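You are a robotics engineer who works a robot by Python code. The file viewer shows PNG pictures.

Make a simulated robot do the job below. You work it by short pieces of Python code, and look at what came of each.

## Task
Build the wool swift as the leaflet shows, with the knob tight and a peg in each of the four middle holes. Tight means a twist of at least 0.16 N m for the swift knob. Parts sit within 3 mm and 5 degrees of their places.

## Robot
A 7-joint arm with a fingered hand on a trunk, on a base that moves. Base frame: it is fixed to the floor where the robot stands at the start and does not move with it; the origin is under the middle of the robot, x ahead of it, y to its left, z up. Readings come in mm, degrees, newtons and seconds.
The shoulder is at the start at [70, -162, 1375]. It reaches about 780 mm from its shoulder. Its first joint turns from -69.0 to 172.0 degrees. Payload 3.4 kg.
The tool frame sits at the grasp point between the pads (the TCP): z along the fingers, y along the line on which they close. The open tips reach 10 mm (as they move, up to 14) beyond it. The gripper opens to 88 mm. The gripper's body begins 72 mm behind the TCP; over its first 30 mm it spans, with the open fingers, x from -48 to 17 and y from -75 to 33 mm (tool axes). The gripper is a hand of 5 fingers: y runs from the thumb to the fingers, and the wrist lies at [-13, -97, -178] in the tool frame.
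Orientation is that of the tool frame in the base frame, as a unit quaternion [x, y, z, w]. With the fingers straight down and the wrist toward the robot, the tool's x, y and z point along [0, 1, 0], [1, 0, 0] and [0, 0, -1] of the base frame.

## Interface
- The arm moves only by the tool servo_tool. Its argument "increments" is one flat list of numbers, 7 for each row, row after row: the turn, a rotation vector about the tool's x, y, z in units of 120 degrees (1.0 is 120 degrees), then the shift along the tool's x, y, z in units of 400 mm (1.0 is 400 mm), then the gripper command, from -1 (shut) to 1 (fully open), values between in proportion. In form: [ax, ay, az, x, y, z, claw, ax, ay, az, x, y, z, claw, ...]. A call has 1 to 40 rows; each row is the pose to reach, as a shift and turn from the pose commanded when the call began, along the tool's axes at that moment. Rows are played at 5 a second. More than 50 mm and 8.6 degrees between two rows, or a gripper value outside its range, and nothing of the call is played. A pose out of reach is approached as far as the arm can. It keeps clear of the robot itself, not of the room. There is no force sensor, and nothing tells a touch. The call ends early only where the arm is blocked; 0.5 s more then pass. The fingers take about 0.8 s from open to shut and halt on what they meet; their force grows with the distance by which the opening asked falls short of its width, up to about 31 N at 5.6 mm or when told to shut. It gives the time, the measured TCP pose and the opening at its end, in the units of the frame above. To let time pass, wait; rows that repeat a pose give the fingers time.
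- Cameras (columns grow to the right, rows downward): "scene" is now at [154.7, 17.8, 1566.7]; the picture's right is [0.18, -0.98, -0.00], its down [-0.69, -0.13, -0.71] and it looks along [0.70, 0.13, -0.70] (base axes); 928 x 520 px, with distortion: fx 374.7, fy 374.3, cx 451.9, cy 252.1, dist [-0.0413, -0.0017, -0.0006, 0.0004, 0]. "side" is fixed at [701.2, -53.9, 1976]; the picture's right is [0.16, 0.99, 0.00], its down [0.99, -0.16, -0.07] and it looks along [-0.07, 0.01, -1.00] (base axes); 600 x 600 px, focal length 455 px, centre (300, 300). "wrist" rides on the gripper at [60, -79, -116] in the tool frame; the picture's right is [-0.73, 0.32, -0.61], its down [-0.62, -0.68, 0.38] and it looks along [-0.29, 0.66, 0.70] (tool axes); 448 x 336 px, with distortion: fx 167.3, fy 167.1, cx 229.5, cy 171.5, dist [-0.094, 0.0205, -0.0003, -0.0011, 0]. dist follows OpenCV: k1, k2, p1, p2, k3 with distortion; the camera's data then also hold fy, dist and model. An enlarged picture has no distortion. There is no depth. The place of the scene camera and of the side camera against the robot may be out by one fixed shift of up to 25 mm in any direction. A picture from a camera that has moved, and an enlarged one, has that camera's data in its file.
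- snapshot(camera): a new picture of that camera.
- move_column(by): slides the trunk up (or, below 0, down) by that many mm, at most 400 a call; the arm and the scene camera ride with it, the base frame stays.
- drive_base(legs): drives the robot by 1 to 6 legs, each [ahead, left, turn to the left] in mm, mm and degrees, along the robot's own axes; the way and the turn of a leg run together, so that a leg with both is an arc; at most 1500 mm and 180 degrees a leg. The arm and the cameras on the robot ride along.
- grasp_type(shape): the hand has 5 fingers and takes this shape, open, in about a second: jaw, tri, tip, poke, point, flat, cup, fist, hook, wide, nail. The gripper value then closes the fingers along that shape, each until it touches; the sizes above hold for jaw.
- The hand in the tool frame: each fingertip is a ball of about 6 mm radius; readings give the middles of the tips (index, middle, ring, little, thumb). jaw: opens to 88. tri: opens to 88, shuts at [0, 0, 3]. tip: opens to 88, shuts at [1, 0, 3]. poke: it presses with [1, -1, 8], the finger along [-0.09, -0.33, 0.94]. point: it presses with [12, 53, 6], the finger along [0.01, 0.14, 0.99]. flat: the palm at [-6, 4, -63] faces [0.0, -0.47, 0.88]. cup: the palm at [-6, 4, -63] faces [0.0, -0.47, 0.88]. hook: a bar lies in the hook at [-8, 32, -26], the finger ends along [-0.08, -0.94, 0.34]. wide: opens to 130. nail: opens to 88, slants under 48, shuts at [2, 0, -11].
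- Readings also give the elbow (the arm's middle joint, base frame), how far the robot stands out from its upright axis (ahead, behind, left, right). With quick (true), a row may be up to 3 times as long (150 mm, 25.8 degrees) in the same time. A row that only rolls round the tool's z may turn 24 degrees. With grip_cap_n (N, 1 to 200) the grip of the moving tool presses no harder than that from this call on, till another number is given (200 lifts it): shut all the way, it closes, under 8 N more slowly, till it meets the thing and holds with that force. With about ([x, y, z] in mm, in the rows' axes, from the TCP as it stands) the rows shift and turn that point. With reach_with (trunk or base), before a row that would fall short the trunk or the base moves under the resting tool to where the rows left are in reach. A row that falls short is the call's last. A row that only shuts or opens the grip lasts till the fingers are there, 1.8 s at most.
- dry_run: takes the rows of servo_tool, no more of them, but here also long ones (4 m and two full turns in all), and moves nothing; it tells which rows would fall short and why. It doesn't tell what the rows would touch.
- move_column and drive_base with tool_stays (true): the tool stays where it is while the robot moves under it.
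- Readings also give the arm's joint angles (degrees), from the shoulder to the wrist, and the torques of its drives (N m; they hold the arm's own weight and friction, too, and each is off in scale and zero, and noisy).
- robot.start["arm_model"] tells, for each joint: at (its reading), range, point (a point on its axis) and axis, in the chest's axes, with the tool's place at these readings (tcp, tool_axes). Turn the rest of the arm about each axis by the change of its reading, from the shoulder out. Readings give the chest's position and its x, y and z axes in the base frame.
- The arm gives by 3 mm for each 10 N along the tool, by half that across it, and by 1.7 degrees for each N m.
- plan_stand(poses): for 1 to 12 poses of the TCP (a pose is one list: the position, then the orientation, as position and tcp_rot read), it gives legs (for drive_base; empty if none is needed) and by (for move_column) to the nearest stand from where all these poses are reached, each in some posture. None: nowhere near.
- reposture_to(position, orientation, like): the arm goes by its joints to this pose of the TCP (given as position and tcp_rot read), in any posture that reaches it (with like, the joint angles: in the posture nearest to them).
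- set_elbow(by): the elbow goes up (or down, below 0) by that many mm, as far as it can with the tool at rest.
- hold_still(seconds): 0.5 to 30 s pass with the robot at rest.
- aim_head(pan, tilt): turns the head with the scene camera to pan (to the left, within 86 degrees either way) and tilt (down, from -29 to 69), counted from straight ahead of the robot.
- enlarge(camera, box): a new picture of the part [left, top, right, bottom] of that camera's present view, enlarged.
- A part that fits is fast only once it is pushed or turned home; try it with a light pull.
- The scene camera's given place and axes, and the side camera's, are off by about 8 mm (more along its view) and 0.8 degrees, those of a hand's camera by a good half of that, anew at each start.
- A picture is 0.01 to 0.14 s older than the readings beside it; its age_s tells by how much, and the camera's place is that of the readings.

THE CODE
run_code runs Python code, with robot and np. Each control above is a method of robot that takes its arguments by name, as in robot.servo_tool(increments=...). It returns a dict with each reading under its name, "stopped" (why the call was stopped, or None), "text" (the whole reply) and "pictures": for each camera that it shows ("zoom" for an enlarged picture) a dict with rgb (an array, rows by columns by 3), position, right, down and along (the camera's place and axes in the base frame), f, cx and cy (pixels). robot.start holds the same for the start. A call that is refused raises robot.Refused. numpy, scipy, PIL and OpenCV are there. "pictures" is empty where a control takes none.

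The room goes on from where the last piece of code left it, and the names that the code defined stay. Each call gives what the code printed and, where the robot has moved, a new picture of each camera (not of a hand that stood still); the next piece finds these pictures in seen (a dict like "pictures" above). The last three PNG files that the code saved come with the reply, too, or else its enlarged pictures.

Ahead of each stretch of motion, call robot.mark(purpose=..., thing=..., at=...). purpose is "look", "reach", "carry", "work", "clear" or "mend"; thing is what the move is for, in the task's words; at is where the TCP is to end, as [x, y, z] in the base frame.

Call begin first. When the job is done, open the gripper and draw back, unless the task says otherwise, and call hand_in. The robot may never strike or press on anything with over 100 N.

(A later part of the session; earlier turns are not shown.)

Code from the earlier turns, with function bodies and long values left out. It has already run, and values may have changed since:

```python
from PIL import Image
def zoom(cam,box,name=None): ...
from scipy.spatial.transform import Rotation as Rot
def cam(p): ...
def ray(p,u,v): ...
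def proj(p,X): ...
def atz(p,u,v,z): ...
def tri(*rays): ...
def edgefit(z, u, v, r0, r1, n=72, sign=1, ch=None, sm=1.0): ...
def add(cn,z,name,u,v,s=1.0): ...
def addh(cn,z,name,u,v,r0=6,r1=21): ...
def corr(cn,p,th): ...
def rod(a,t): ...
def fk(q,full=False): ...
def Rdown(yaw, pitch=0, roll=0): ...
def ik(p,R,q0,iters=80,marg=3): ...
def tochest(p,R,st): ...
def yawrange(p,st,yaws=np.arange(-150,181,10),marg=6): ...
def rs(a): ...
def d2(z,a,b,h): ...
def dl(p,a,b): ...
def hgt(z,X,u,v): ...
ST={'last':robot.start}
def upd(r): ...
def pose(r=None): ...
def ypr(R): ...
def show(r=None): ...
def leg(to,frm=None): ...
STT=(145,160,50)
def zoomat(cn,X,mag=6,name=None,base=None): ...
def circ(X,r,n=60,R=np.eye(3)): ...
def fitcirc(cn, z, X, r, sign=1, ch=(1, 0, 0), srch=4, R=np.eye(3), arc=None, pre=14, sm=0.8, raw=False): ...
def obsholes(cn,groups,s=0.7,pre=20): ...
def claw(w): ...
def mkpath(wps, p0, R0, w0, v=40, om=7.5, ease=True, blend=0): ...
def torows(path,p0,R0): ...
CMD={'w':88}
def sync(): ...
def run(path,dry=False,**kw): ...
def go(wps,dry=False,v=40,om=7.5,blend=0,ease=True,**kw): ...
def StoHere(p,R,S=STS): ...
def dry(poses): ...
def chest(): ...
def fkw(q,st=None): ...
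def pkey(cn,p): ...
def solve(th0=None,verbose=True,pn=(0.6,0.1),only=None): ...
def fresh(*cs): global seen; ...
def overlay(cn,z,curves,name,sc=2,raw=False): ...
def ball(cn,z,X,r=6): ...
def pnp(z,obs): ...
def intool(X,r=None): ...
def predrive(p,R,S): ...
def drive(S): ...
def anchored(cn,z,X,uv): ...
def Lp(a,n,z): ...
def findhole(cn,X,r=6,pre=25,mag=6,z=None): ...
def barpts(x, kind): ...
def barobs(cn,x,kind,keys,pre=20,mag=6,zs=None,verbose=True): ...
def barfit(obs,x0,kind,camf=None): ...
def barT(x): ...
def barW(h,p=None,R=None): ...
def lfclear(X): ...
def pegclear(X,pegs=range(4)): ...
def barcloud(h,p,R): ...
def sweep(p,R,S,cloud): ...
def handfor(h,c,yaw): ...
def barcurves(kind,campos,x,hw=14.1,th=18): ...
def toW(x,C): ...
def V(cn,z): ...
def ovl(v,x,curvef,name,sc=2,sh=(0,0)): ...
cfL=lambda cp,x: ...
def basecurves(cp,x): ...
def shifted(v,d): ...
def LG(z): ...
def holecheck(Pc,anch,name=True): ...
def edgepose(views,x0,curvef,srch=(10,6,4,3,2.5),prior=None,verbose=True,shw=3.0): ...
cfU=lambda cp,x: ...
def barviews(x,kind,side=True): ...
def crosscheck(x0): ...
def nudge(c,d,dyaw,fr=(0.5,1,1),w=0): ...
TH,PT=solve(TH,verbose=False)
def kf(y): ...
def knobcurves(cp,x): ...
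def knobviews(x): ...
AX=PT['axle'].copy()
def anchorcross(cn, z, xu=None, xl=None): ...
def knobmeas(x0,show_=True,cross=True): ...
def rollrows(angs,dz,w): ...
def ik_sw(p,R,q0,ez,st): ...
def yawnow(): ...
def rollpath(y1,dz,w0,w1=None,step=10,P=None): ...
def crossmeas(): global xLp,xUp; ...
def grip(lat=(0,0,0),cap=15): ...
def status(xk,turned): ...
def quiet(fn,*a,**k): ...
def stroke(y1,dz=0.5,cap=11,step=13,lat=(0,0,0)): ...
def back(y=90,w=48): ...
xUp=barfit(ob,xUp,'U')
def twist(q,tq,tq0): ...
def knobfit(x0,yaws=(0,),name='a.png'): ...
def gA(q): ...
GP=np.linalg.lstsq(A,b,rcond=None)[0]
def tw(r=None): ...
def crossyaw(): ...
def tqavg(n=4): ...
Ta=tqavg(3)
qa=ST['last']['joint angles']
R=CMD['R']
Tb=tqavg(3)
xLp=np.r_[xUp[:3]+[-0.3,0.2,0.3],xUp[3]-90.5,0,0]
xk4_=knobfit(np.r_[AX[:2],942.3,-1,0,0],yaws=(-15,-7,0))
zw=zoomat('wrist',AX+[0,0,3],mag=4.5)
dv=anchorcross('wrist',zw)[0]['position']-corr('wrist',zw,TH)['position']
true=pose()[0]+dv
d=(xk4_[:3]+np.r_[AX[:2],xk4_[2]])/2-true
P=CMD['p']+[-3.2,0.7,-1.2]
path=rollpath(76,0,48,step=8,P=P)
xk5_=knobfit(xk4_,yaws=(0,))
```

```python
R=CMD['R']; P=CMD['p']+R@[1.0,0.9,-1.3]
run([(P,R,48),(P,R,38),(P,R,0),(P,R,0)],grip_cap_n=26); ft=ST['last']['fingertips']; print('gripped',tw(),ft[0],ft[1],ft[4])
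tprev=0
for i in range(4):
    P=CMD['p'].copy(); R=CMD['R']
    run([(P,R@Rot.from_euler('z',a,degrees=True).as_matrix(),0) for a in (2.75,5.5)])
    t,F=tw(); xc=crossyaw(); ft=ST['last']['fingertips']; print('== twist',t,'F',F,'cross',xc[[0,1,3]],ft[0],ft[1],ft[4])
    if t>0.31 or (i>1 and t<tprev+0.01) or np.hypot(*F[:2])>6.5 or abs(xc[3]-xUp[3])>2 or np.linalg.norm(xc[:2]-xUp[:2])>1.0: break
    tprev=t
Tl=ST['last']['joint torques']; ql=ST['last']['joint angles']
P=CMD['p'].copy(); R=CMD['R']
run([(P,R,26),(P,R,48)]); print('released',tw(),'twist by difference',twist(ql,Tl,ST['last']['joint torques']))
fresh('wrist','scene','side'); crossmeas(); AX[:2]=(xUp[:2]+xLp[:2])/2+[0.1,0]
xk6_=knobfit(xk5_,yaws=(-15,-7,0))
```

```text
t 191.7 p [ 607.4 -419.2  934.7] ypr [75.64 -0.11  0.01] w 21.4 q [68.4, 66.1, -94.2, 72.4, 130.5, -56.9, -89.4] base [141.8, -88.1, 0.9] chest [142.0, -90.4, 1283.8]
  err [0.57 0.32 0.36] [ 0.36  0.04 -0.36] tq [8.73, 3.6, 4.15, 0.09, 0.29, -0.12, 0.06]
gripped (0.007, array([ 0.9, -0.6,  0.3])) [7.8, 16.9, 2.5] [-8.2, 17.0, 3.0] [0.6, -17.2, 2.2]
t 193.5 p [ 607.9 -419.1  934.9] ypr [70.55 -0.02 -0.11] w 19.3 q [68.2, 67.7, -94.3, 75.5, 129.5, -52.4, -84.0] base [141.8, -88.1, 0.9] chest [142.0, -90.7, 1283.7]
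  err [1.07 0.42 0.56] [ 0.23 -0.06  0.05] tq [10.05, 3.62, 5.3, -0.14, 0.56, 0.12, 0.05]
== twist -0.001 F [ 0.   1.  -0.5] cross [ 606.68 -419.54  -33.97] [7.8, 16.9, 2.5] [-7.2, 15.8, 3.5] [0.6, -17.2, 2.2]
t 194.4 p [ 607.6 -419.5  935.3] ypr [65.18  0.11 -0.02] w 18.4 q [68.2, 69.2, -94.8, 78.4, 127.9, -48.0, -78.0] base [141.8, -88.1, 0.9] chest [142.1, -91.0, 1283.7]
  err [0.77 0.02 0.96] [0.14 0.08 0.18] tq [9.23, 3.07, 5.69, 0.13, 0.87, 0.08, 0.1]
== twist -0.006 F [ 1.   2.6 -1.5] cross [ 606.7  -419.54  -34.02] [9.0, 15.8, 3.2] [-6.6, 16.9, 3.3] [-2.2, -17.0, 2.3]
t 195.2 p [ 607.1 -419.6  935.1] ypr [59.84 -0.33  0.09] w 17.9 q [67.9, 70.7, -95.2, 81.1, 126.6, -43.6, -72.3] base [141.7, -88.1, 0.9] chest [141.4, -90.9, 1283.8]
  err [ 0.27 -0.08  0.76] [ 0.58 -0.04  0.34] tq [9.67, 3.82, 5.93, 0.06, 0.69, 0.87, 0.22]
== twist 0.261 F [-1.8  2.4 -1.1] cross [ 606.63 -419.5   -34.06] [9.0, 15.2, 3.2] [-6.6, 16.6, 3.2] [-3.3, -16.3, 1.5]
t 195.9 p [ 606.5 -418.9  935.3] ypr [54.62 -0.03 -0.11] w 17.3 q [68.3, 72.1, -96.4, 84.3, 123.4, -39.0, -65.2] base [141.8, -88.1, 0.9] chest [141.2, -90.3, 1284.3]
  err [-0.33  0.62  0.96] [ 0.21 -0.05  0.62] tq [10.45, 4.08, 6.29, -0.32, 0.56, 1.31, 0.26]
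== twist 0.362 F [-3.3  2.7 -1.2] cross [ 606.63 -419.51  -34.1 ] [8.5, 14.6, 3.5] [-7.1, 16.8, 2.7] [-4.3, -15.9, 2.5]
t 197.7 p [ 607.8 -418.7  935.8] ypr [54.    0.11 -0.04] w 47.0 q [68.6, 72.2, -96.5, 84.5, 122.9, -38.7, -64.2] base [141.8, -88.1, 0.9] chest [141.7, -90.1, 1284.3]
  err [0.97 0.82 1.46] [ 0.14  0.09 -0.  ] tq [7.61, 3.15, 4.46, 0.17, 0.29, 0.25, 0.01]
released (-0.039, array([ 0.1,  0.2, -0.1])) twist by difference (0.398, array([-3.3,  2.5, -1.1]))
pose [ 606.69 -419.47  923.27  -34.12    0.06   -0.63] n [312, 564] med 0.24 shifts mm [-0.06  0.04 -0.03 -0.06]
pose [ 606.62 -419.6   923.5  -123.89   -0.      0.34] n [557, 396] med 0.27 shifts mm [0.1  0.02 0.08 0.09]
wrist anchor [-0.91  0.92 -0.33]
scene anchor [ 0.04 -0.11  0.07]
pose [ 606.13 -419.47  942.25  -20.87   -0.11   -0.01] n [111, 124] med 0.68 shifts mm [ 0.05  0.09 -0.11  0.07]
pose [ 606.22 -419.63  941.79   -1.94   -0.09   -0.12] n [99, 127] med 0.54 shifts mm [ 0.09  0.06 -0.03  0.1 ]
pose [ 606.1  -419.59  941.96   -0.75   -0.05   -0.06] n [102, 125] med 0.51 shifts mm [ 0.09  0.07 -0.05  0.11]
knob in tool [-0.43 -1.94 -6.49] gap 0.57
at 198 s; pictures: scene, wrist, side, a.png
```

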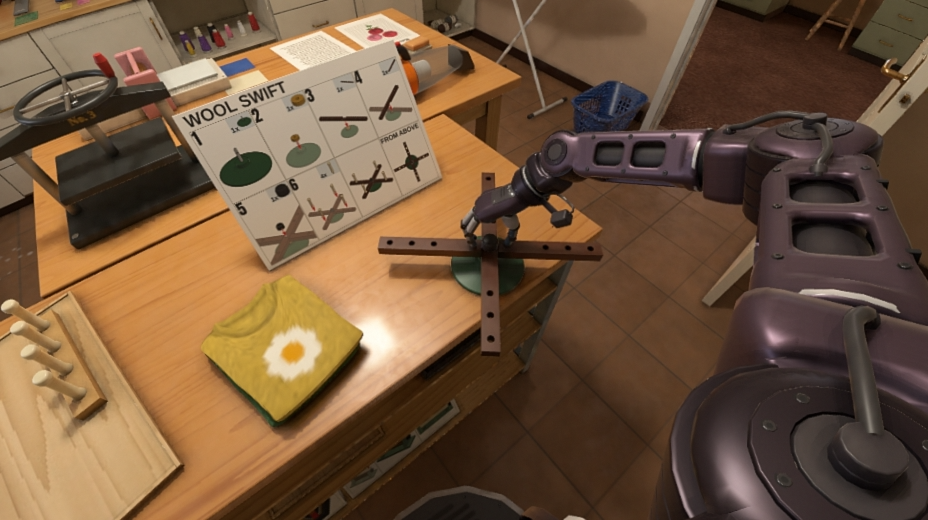

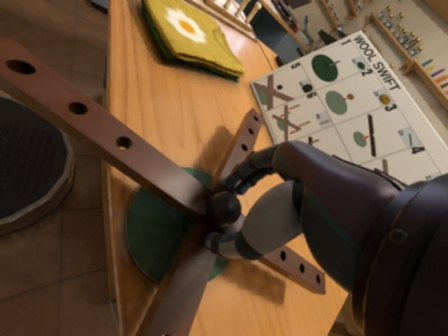

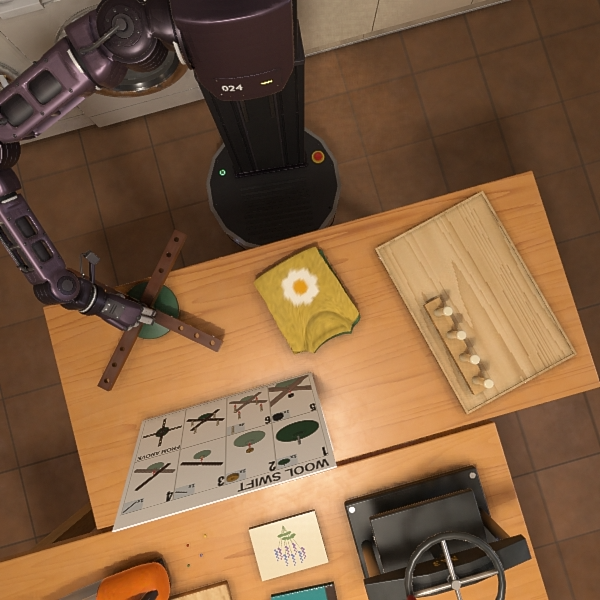

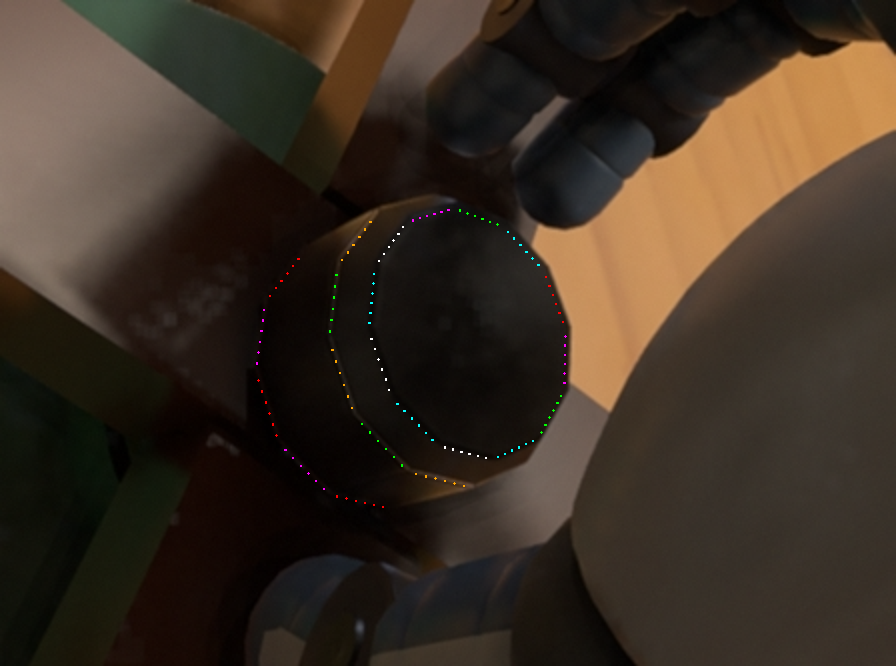

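```python
robot.mark(purpose='clear',thing='knob',at=[607,-419,990])
sync(); CMD['w']=48
G0=PT['peg0']; RP=Rdown(85)
pp,RR=predrive([G0[0],G0[1],1010],RP,STT); print(pp,ypr(RR))
path=[(CMD['p']+[0,0,12],CMD['R'],48)]+mkpath([(CMD['p']+[0,0,50],CMD['R'],48),(pp,RR,48)],CMD['p']+[0,0,12],CMD['R'],48,v=36,blend=0.5)
run(path)
robot.mark(purpose='reach',thing='first peg',at=[float(G0[0]),float(G0[1]),937.])
drive(STT)
fresh('wrist','scene','side')
zs=zoomat('scene',G0-[0,0,40],name='a.png'); zw=zoomat('wrist',G0-[0,0,35],mag=4.5); Image.fromarray(zw['rgb']).resize((896,672),Image.BICUBIC).save('b.png')
zt=zoom('side',[60,215,260,415],'c.png')
```

```text
[ 592.75 -452.65 1010.  ] [35.9  0.   0. ]
t 199.4 p [ 589.7 -451.8 1012.2] ypr [35.74 -0.1  -0.2 ] w 47.0 q [80.7, 85.0, -98.7, 98.6, 106.1, -38.7, -32.5] base [141.8, -88.1, 0.9] chest [141.5, -90.2, 1284.8]
  err [-3.05  0.85  2.2 ] [-0.1  -0.2  -0.16] tq [5.65, 1.69, 4.98, 0.35, 0.14, 0.51, 0.05]
t 202.2 p [ 710.7  267.  1011.7] ypr [85.99 -0.11  0.  ] w 47.0 q [80.7, 85.0, -98.7, 98.5, 106.2, -38.8, -32.7] base [142.5, 156.1, 50.8] chest [145.4, 156.6, 1284.0]
at 202 s; pictures: scene, wrist, side, a.png, b.png, c.png
```

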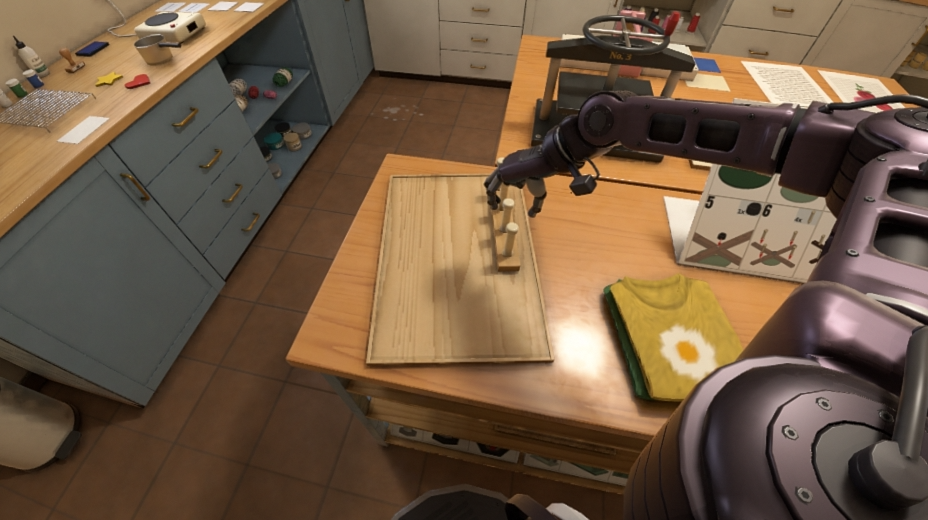

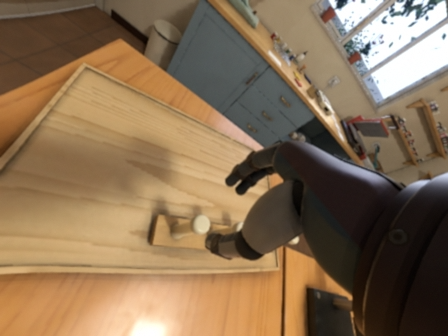

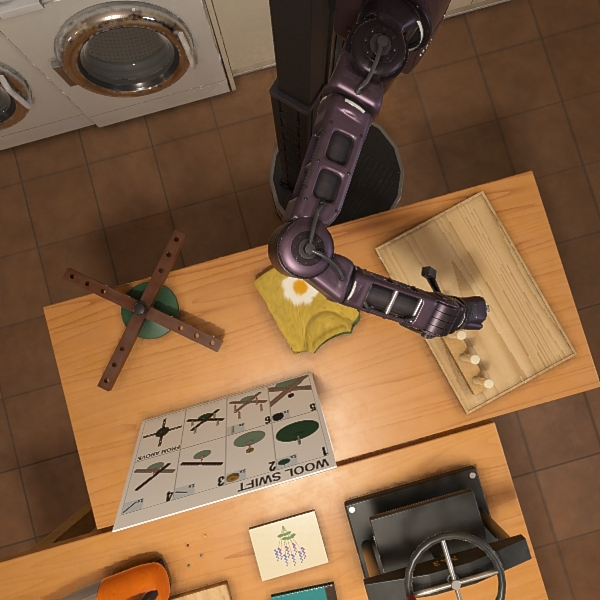

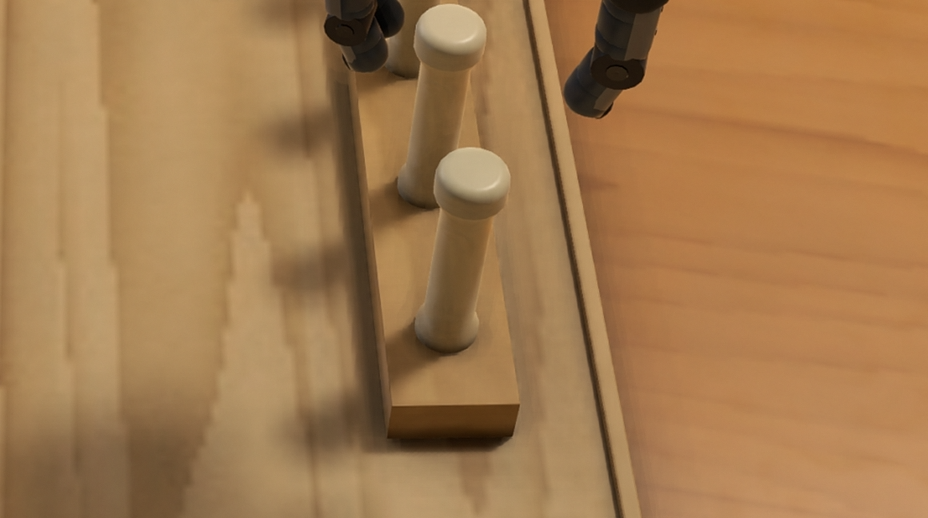

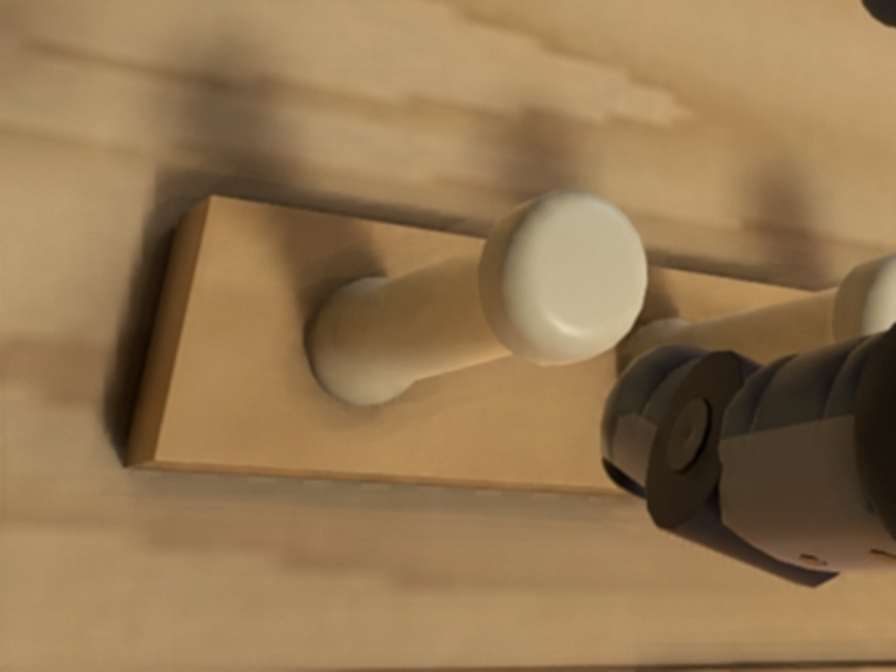

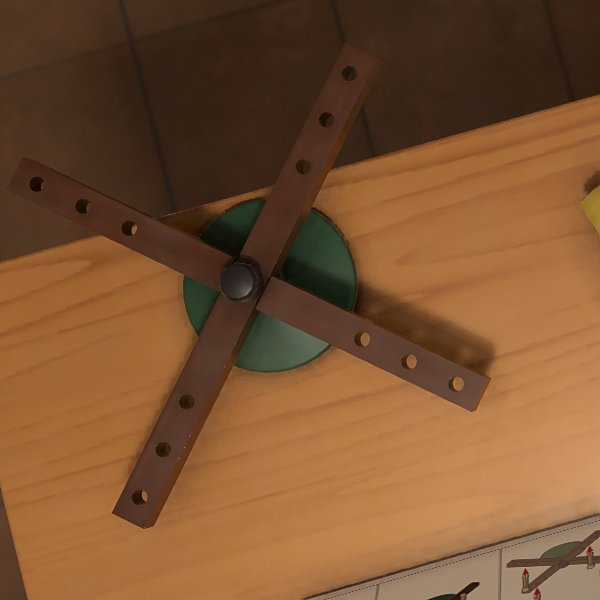

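```python
cw,cs=corr('wrist',zw,TH),corr('scene',zs,TH)
print('rack',tri(ray(cs,392,406),ray(cw,105.5,98)),tri(ray(cs,520,404),ray(cw,77,230)),'floor',tri(ray(cs,513,436),ray(cw,62,233)))
PG=dict(rh=11.0,rs=8.0,rc=10.2,zc=-72.5,zh0=-2.0,zh1=-9.0,rp=5.5,zb=-75,zp=-88)
def pegcurves(cp,x,pin=False,PG=PG):
    R=Rot.from_euler('ZYX',x[3:6],degrees=True).as_matrix(); cl=R.T@(cp-x[:3]); a=np.arctan2(cl[1],cl[0]); D=np.hypot(cl[0],cl[1]); C=[]
    el=np.arctan2(cl[2]+20,D); z0=PG['zh1']-max(2,np.sqrt(PG['rh']**2-PG['rs']**2)*np.tan(el)+1)
    ph=np.arccos(min(1,PG['rs']/D))
    for s in (1,-1): C.append(np.array([[PG['rs']*np.cos(a+s*ph),PG['rs']*np.sin(a+s*ph),z] for z in np.linspace(max(z0,-55),-64,30)]))
    arc=lambda r,z,t0,t1,n=24:np.array([[r*np.cos(a+t),r*np.sin(a+t),z] for t in np.linspace(t0,t1,n)])
    C+=[arc(PG['rh'],PG['zh1'],-1.3,1.3),arc(PG['rh']-0.5,PG['zh0'],np.pi-1.35,np.pi+1.35),arc(PG['rc'],PG['zc'],-1.5,1.5,30)]
    if pin: C.append(arc(PG['rp'],PG['zp'],-1.2,1.2,14))
    return C
x0=np.r_[G0,0,0,0]; vs=[V('wrist',zw),V('scene',zs)]
def pegfit(vs,x0,pr=0.2,shw=5,srch=(12,8,6,4,3,2.5),verbose=True): return edgepose(vs,x0,pegcurves,srch=srch,prior=np.array([0,0,0,100,pr,pr]),shw=shw,verbose=verbose)
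xp,sh=pegfit(vs,x0,pr=5); print(intool(xp[:3]))
ovl(vs[0],xp,pegcurves,'b.png',sh=sh[0]); ovl(vs[1],xp,pegcurves,'a.png',sh=sh[1]); Image.open('a.png').crop((600,200,1250,800)).save('a.png')
```

```text
rack (array([680.35, 271.6 , 888.52]), [np.float64(0.19784963030879252), np.float64(0.1978496303086817)]) (array([693.93, 234.2 , 888.06]), [np.float64(0.1372062045370696), np.float64(0.13720620453708104)]) floor (array([693.71, 234.19, 871.15]), [np.float64(0.29036297481839196), np.float64(0.29036297481840084)])
pose [715.49 263.19 963.42   0.     0.19   0.2 ] n [109, 111] med 0.45 shifts mm [ 0.18 -0.1   0.15  0.16]
[-5.04 -3.56 48.27]
at 202 s; pictures: b.png, a.png
```

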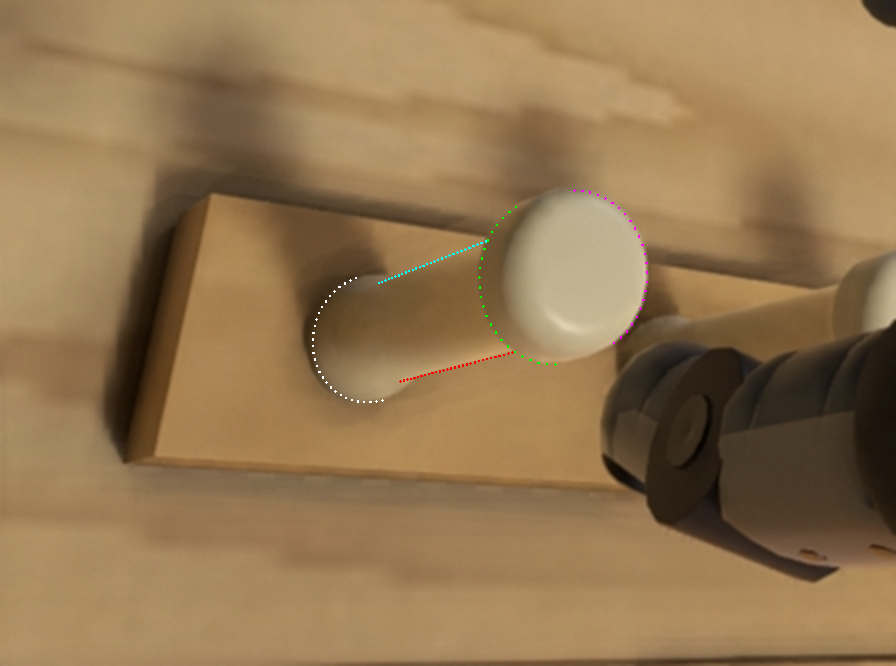

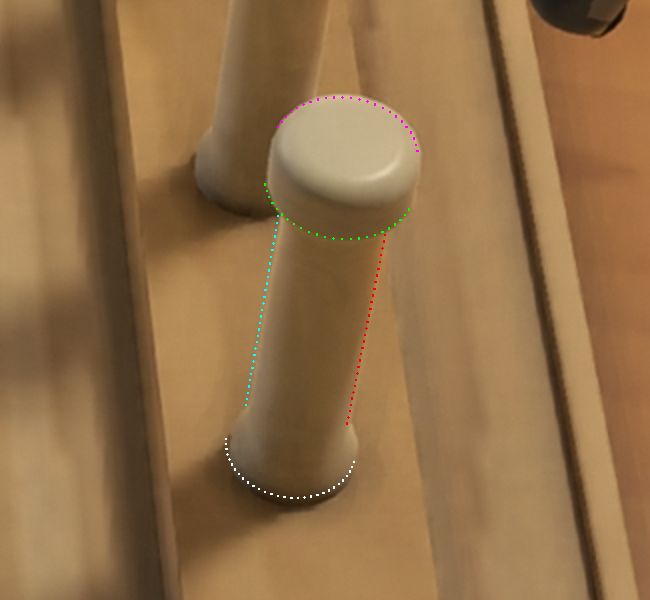

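```python
PG.update(zc=-74.2,rc=10.1,zh0=-1.7)
RP=Rdown(85)
G=CMD['p']+(xp[:3]-pose()[0])+[0,0,-26]; P=CMD['p'].copy()
path=mkpath([(np.r_[G[:2],P[2]-35],RP,47),(G,RP,47)],P,CMD['R'],47,v=24,blend=0.5); run(path+[path[-1]])
def pegviews(x,side=False,magw=4.0):
    c=toW(x,np.array([[0,0,-42.]]))[0]
    vs=[V('wrist',zoomat('wrist',c,mag=magw)),V('scene',zoomat('scene',c))]
    if side: vs.append(V('side',zoomat('side',c)))
    return vs
fresh('wrist','scene','side')
vs=pegviews(xp); xp1,sh=pegfit(vs,xp,pr=10,shw=5); print(intool(xp1[:3]))
ovl(vs[0],xp1,pegcurves,'b.png',sh=sh[0]); ovl(vs[1],xp1,pegcurves,'a.png',sh=sh[1],sc=1)
```

```text
t 203.5 p [715.2 263.9 936.2] ypr [84.84 -0.1   0.23] w 47.0 q [69.8, 79.5, -101.0, 90.4, 114.6, -27.1, -43.8] base [142.6, 156.1, 50.8] chest [145.1, 157.1, 1284.0]
  err [-0.29  0.71 -1.22] [ 0.12  0.22 -0.16] tq [6.91, 3.73, 4.39, 0.4, 0.09, 0.45, 0.07]
pose [715.97 262.61 963.03   0.     0.2    0.04] n [112, 120] med 0.49 shifts mm [ 0.22  0.37 -0.24  0.21]
[ -0.78  -1.16 -26.84]
at 203 s; pictures: scene, wrist, side, b.png, a.png
```

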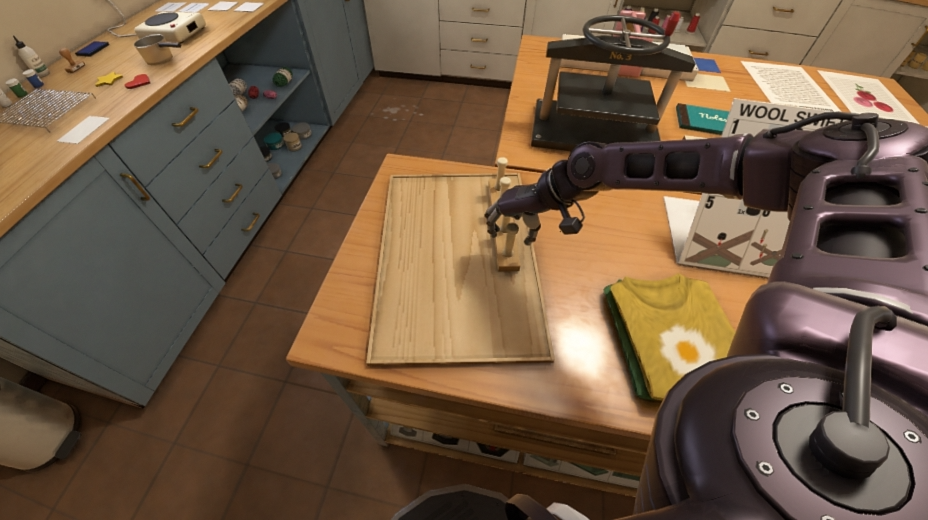

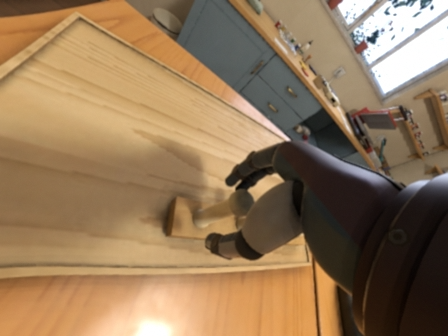

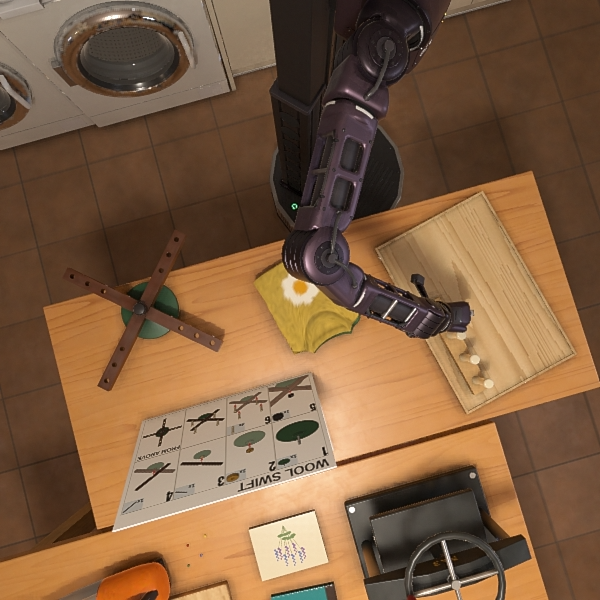

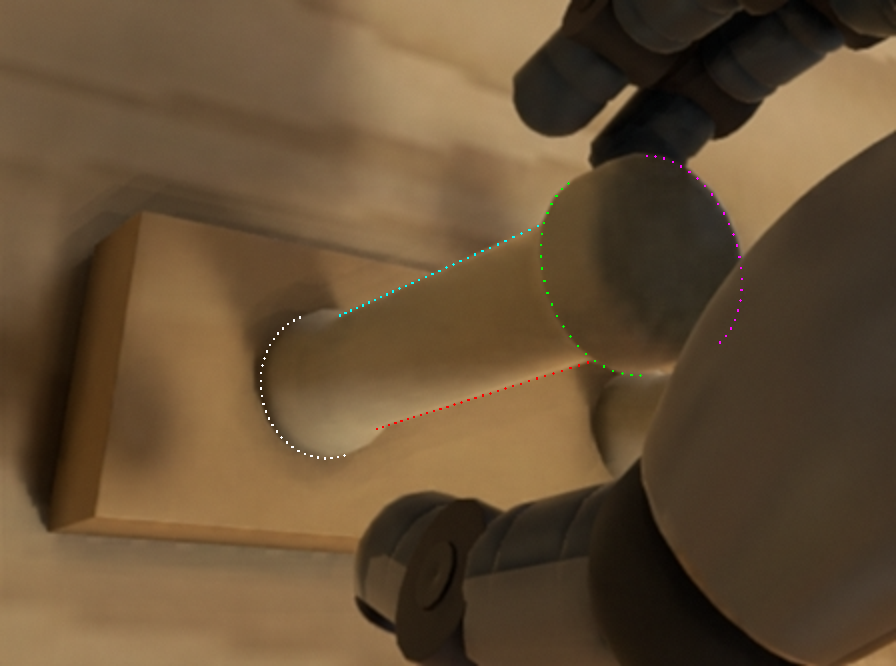

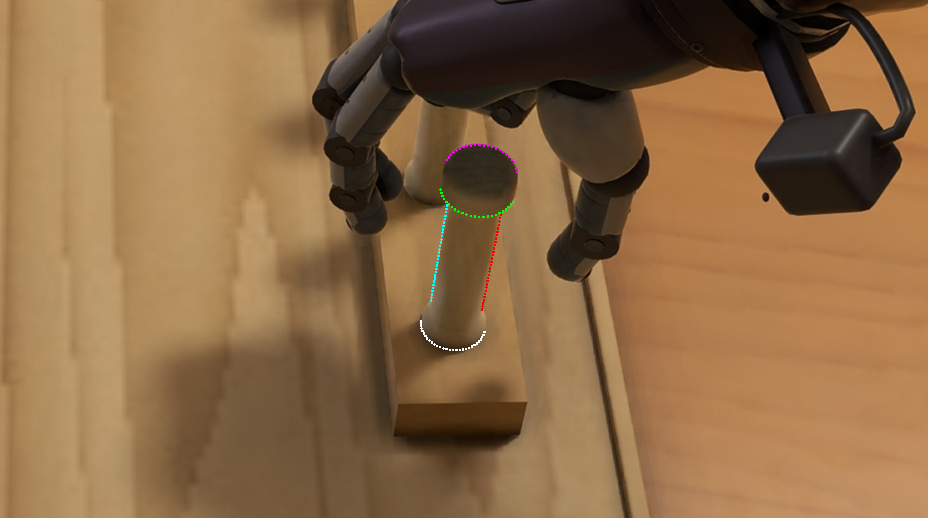

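```python
P=CMD['p']+RP@[-0.4,-1.0,0]
run([(P,RP,34),(P,RP,0),(P,RP,0)],grip_cap_n=12); print(ST['last']['fingertips'],tw())
robot.mark(purpose='carry',thing='first peg',at=[722.6,-498,972])
run([(P+[0,0,z],RP,0) for z in (3,8,15,24)]); print(ST['last']['fingertips'],tw())
fresh('wrist','scene','side')
x=xp1.copy(); x[2]+=24
vs=pegviews(x); xp2,sh=pegfit(vs,x,srch=(16,12,8,6,4,3,2.5)); print(intool(xp2[:3]),intool(toW(xp2,np.array([[0,0,-88.]]))[0]))
cfp=lambda cp,x:pegcurves(cp,x,True)
ovl(vs[0],xp2,cfp,'b.png',sh=sh[0]); ovl(vs[1],xp2,cfp,'a.png',sh=sh[1],sc=2); Image.open('a.png').crop((500,150,1350,900)).save('a.png')
```

```text
t 206.3 p [715.8 265.  936. ] ypr [84.84 -0.22  0.12] w 7.1 q [69.8, 79.5, -101.0, 90.5, 114.4, -27.0, -43.6] base [142.6, 156.1, 50.8] chest [145.9, 156.9, 1283.9]
  err [ 0.    2.84 -1.42] [ 0.23  0.1  -0.16] tq [5.94, 3.93, 4.19, 0.15, 0.22, 0.22, -0.01]
[[7.5, 6.9, 2.9], [-7.1, 3.3, 3.6], [-20.4, -6.3, -52.1], [-30.6, -6.0, -55.8], [1.3, -17.1, 1.4]] (-0.104, array([ 1.2,  0.1, -0.1]))
t 207.6 p [714.6 263.6 961.2] ypr [84.84  0.33 -0.24] w 5.9 q [72.9, 81.8, -99.7, 93.5, 109.7, -31.0, -38.4] base [142.6, 156.1, 50.7] chest [145.8, 156.8, 1283.9]
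  err [-1.2   1.44 -0.22] [-0.35 -0.21 -0.16] tq [6.7, 2.92, 4.38, 0.35, 0.13, 0.37, 0.04]
[[7.0, 6.2, 4.2], [-6.9, 2.6, 2.0], [-21.8, -4.0, -55.0], [-31.4, -5.0, -58.8], [0.0, -16.6, 2.6]] (0.013, array([-0. , -0.4,  0.2]))
pose [712.7  257.78 988.37   0.    -1.51  -0.12] n [91, 96] med 0.51 shifts mm [0.71 0.1  0.01 0.67]
[  1.25  -6.13 -27.14] [-0.69 -5.59 60.84]
at 208 s; pictures: scene, wrist, side, b.png, a.png
```

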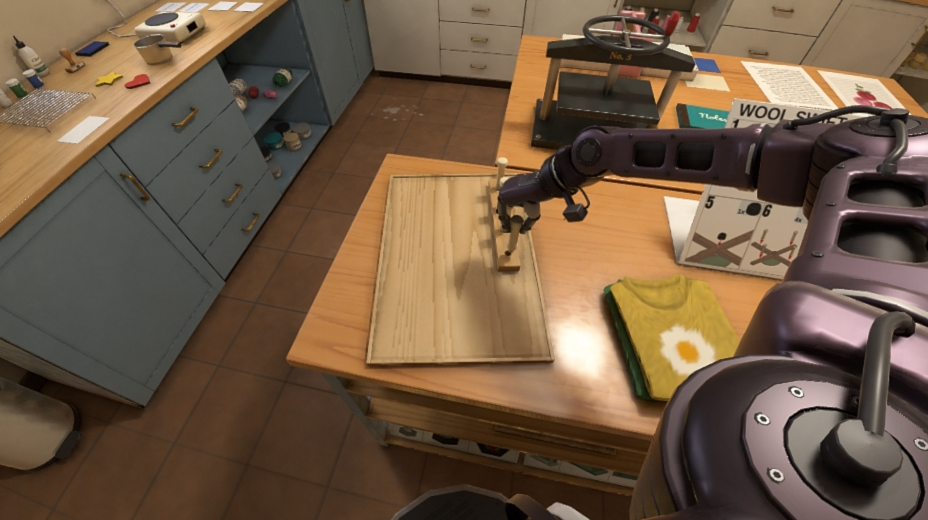

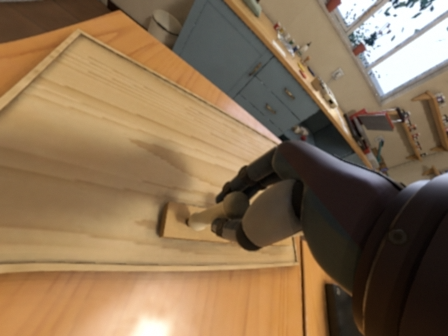

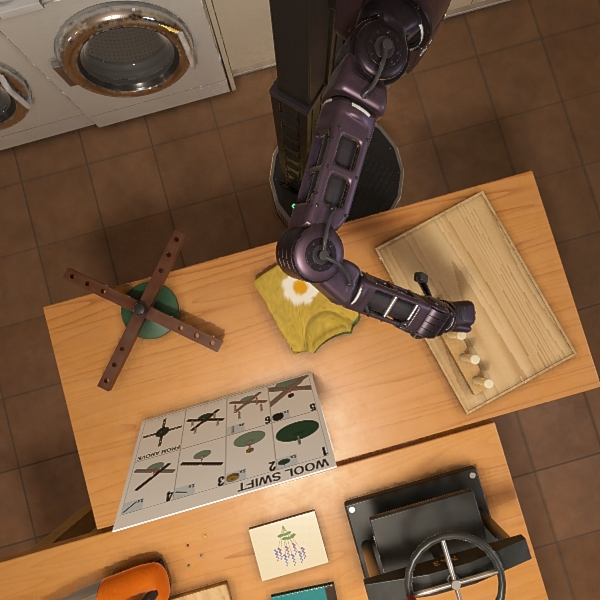

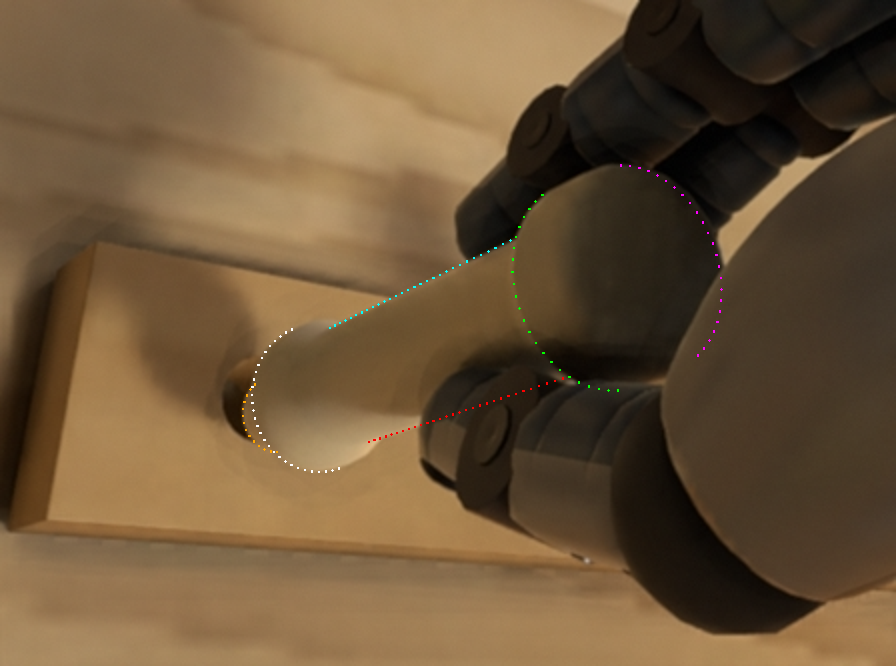

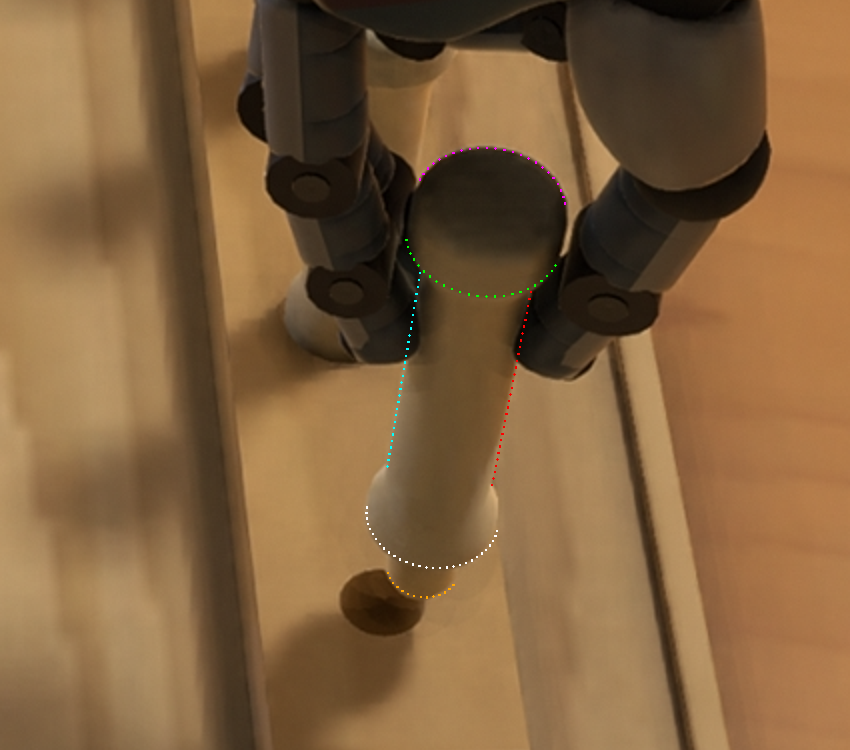

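```python
def holes():
    PU,_=barpts(xUp,'U'); PL,_=barpts(xLp,'L'); return dict(U4=PU['4'],L4=PL['4'],U1=PU['1'],L1=PL['1'])
HO=holes(); print(HO)
def pegcloud(p,R):
    B=np.array([[a,b,c] for a in (-48,20) for b in (-57,50) for c in (-60,-100)]+[[a,b,c] for a in (-11,11) for b in (-17,30) for c in (0,)]+[[a,b-5,c] for a in (-8,8) for b in (-8,8) for c in (30,62)]+[[75,-100,-115]])
    return B@R.T+p
def sweep2(p,R,stands,pegs):
    frm=tuple(ST['last']['robot x, y, heading']); X=pegcloud(p,R); Xr=Rot.from_euler('z',-frm[2],degrees=True).apply(X-[frm[0],frm[1],0]); out=[]
    for S in stands:
        x,y,h=frm; a,b,th=leg(S,frm)
        for s in np.linspace(0.001,1,20):
            t=np.radians(th*s)+1e-9; Vv=np.array([[np.sin(t),-(1-np.cos(t))],[1-np.cos(t),np.sin(t)]])/t
            o=Rot.from_euler('z',h,degrees=True).apply([*(Vv@[a*s,b*s]),0])+[x,y,0]
            Y=Rot.from_euler('z',h+th*s,degrees=True).apply(Xr)+o
            out.append((lfclear(Y),pegclear(Y,pegs),abs(dl(o,np.array([414.56,564,0]),np.array([558.7,-677.7,0])))-261))
        frm=S
    return np.min(out,0)
def drive2(stands):
    frm=None; legs=[]
    for S in stands: legs.append(leg(S,frm)); frm=S
    r=upd(robot.drive_base(legs=legs)); show(); sync(); return r
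S1=(165,-200,0); sync(); CMD['w']=0
pp,RR=predrive(HO['U4']+[0,3,122],Rdown(35),S1); print(pp,ypr(RR))
print(sweep2(pp,RR,[S1],[1,2,3]),sweep2(pp,RR,[(150,-20,25),S1],[1,2,3]))
for z in (1045,972): print(ik(*tochest([*HO['U4'][:2],z],Rdown(35),(*S1,1284)),np.array(ST['last']['joint angles'])))
```

```text
{'U4': array([ 722.58, -498.01,  923.12]), 'L4': array([ 528.55, -535.81,  923.5 ]), 'U1': array([ 490.79, -340.93,  923.43]), 'L1': array([ 684.68, -303.38,  923.5 ])}
[ 724.05  400.73 1045.12] [85.7  0.   0. ]
[43.15 21.29 25.  ] [78.5 21.2 51.7]
(array([ 84.81,  63.35, -94.56,  82.81, 101.83, -45.28, -21.57]), True)
(array([ 76.65,  60.04, -97.03,  77.45, 104.64, -35.81, -27.62]), True)
at 208 s; pictures: none, as the robot has not moved
```

```python
hP=barT(xp2)
pp[2]+=5
go([(CMD['p']+[-3,15,45],CMD['R'],0),(pp,RR,0)],v=36,blend=0.6)
drive2([(150,-20,25),S1])
def pegW(h):
    x=barW(h); a=Rot.from_euler('ZYX',x[3:6],degrees=True).as_matrix()[:,2]
    return np.r_[x[:3],0,np.degrees(np.arctan2(a[0],a[2])),np.degrees(-np.arcsin(a[1]))]
fresh('wrist','scene','side')
x=pegW(hP); vs=pegviews(x,True); xp3,sh=pegfit(vs,x,srch=(16,12,8,6,4,3,2.5)); print(xp3-x,intool(xp3[:3]),intool(toW(xp3,np.array([[0,0,-88.]]))[0]))
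ovl(vs[0],xp3,cfp,'b.png',sh=sh[0]); ovl(vs[1],xp3,cfp,'a.png',sh=sh[1],sc=1); ovl(vs[2],xp3,cfp,'c.png',sh=sh[2],sc=1)
```

```text
t 209.5 p [ 726.8  399.1 1053.2] ypr [85.41 -0.23  0.01] w 5.8 q [85.7, 63.7, -94.8, 83.9, 100.9, -45.4, -19.8] base [142.6, 156.1, 50.8] chest [145.2, 157.4, 1286.2]
  err [ 2.75 -1.63  3.08] [ 0.23 -0.01 -0.29] tq [9.56, 0.1, 5.06, 0.08, 0.1, 0.59, 0.02]
t 212.8 p [ 720.7 -508.7 1053.1] ypr [34.46 -0.2   0.11] w 5.5 q [85.5, 63.6, -94.6, 83.5, 101.6, -45.6, -21.0] base [167.0, -204.1, -0.5] chest [167.3, -203.4, 1285.7]
pose [ 715.43 -508.55 1079.56    0.      1.62    1.14] n [102, 105, 114] med 0.45 shifts mm [-0.08  0.22 -0.12  0.12 -0.03  0.19]
[ 0.54  2.68 -0.65  0.    2.73  1.78] [  3.16  -4.16 -26.47] [ 5.83 -5.53 61.47]
at 213 s; pictures: scene, wrist, side, b.png, a.png, c.png
```

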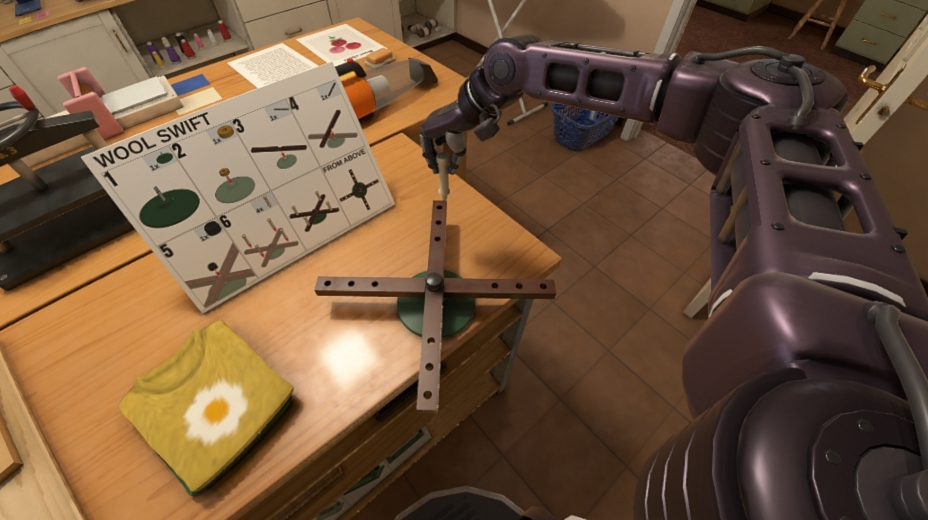

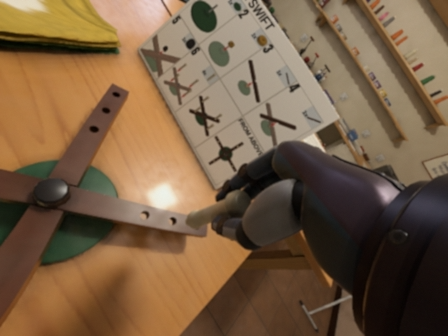

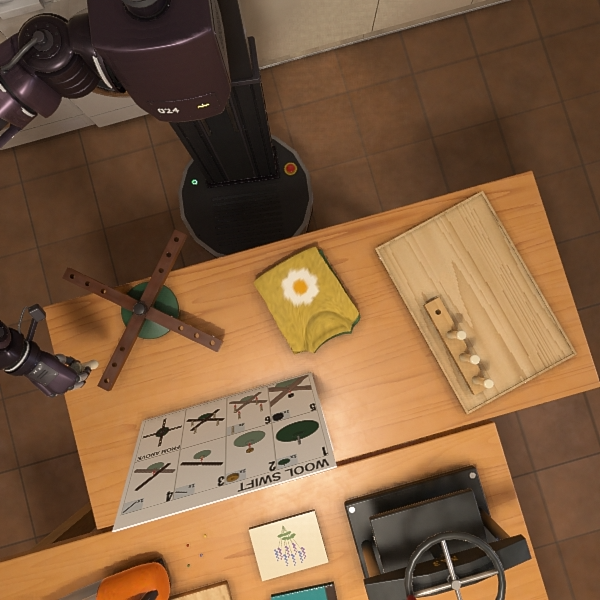

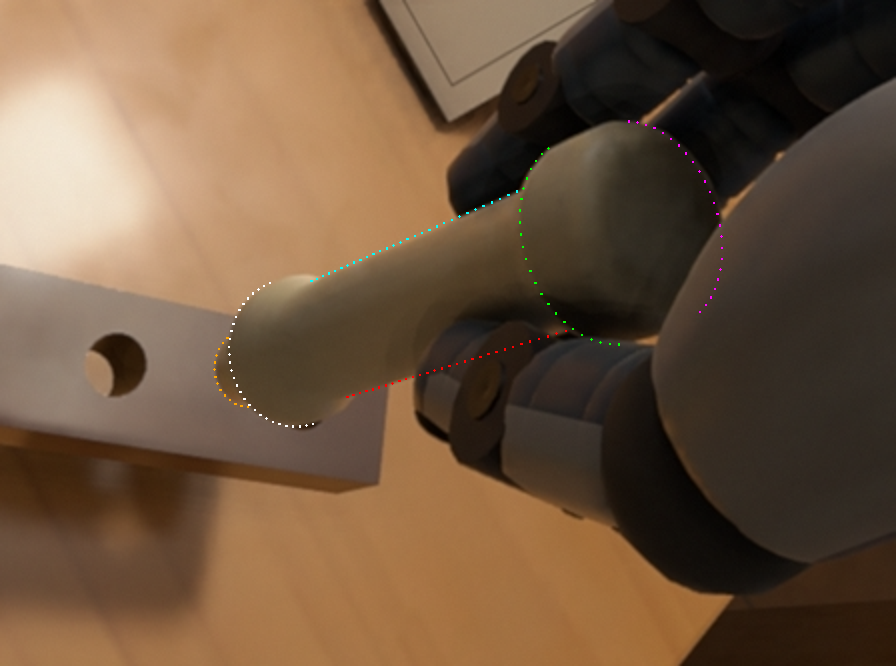

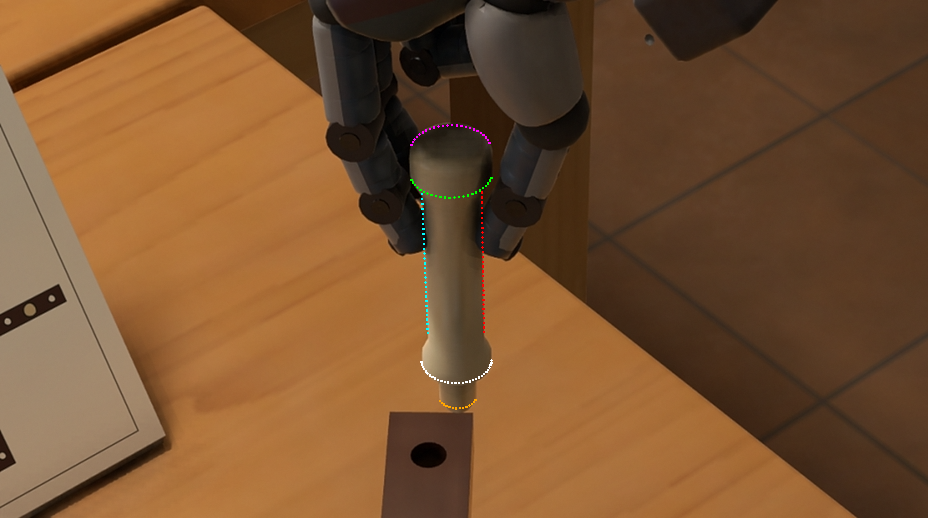

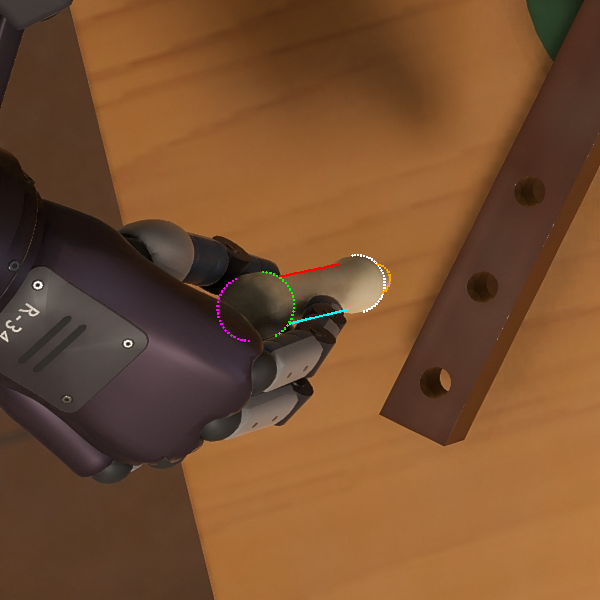

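```python
def upright(xp,target,yaw=None,gain=1.0):
    # new commanded pose that makes the peg upright with its pin's end at target
    a=Rot.from_euler('ZYX',xp[3:6],degrees=True).as_matrix()[:,2]; rv=np.cross(a,[0,0,1])*gain; Rr=Rot.from_rotvec(rv).as_matrix()
    pin=toW(xp,np.array([[0,0,-88.]]))[0]; p,R=pose(); newp=np.array(target)+Rr@(p-pin)
    return CMD['p']+(newp-p),Rr@CMD['R']
def anchorbar(cn,z,hole):
    xb=xUp if hole[0]=='U' else xLp; cf=cfU if hole[0]=='U' else cfL
    c=corr(cn,z,TH); x,sh=edgepose([(c,z['rgb'])],xb,cf,srch=(14,10,6,4,3,2.5),prior=np.array([1000.]*6),shw=0.1,verbose=False)
    dist=(HO[hole]-c['position'])@c['along']; mv=-(sh[0,0]*c['right']+sh[0,1]*c['down'])*dist/c['f']; c['position']=c['position']+mv
    return (c,z['rgb']),mv
def pegcheck(x0,hole,side=True):
    fresh('wrist','scene','side')
    c=toW(x0,np.array([[0,0,-55.]]))[0]; vs=[]; mvs=[]
    for cn,mag in [('wrist',3.3),('scene',6)]+([('side',6)] if side else []):
        v,mv=anchorbar(cn,zoomat(cn,c,mag=mag),hole); vs.append(v); mvs.append(mv)
    x,sh=edgepose(vs,x0,cfp if x0[2]-88>HO[hole][2]+1 else pegcurves,srch=(18,12,8,6,4,3,2.5),prior=np.array([0,0,0,100,.2,.2]),shw=5)
    pin=toW(x,np.array([[0,0,-88.]]))[0]; print('anchors',np.ravel(mvs),'\nPIN-hole',pin-HO[hole],'tilt',x[4:6],'in tool',intool(x[:3]),intool(pin))
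    ims=[]
    for v,s_,sc in zip(vs,sh,(2,1,1)):
        cc=dict(v[0]); cc['rgb']=v[1]; overlay(None,cc,[toW(x,C) for C in cfp(cc['position'],x)]+[circ(HO[hole],5.85,30)],'t.png',sc=sc,raw=True); ims.append(Image.open('t.png').copy())
    ims[0].save('a.png'); ims[1].save('b.png')
    if side: ims[2].save('c.png')
    return x
zt=zoom('side',[60,215,260,415]); 
xUp,_=edgepose([V('side',zt),V('scene',zoomat('scene',AX+[30,-20,0],mag=2.6))],xUp,cfU,srch=(8,6,4,3,2.5),shw=3); HO=holes(); print(HO['U4'])
Pn,Rn=upright(xp3,HO['U4']+[0,0,5.5])
path=mkpath([(Pn+[0,0,22],Rn,0),(Pn,Rn,0)],CMD['p'],CMD['R'],0,v=20,blend=0.6); run(path+[path[-1]])
xp4=pegcheck(np.r_[HO['U4']+[0,0,93.5],0,0,0],'U4')
```

```text
pose [ 606.58 -419.24  923.53  -34.15    0.14    0.43] n [562, 436] med 0.26 shifts mm [-0.21  0.1  -0.03  0.13]
[ 722.44 -497.82  923.2 ]
t 214.2 p [ 728.5 -498.   988.8] ypr [34.48 -1.01 -1.93] w 6.9 q [77.3, 60.2, -95.2, 80.6, 98.2, -36.0, -21.8] base [167.1, -204.3, -0.5] chest [167.6, -203.0, 1285.7]
  err [ 0.05  0.5  -1.61] [-0.08 -0.2  -0.  ] tq [10.36, 2.02, 4.73, 0.43, 0.04, 0.58, 0.06]
pose [ 721.43 -498.33 1015.81    0.     -1.27   -0.71] n [108, 133, 114] med 0.46 shifts mm [-0.01  0.17  0.03  0.18  0.04  0.24]
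anchors [-0.39  0.71 -0.29 -0.08  0.01 -0.06  0.04  0.24 -0.  ] 
PIN-hole [ 0.94 -1.6   4.64] tilt [-1.27 -0.71] in tool [  2.82  -5.54 -27.23] [ 3.77 -6.11 60.77]
at 214 s; pictures: scene, wrist, side, a.png, b.png, c.png
```

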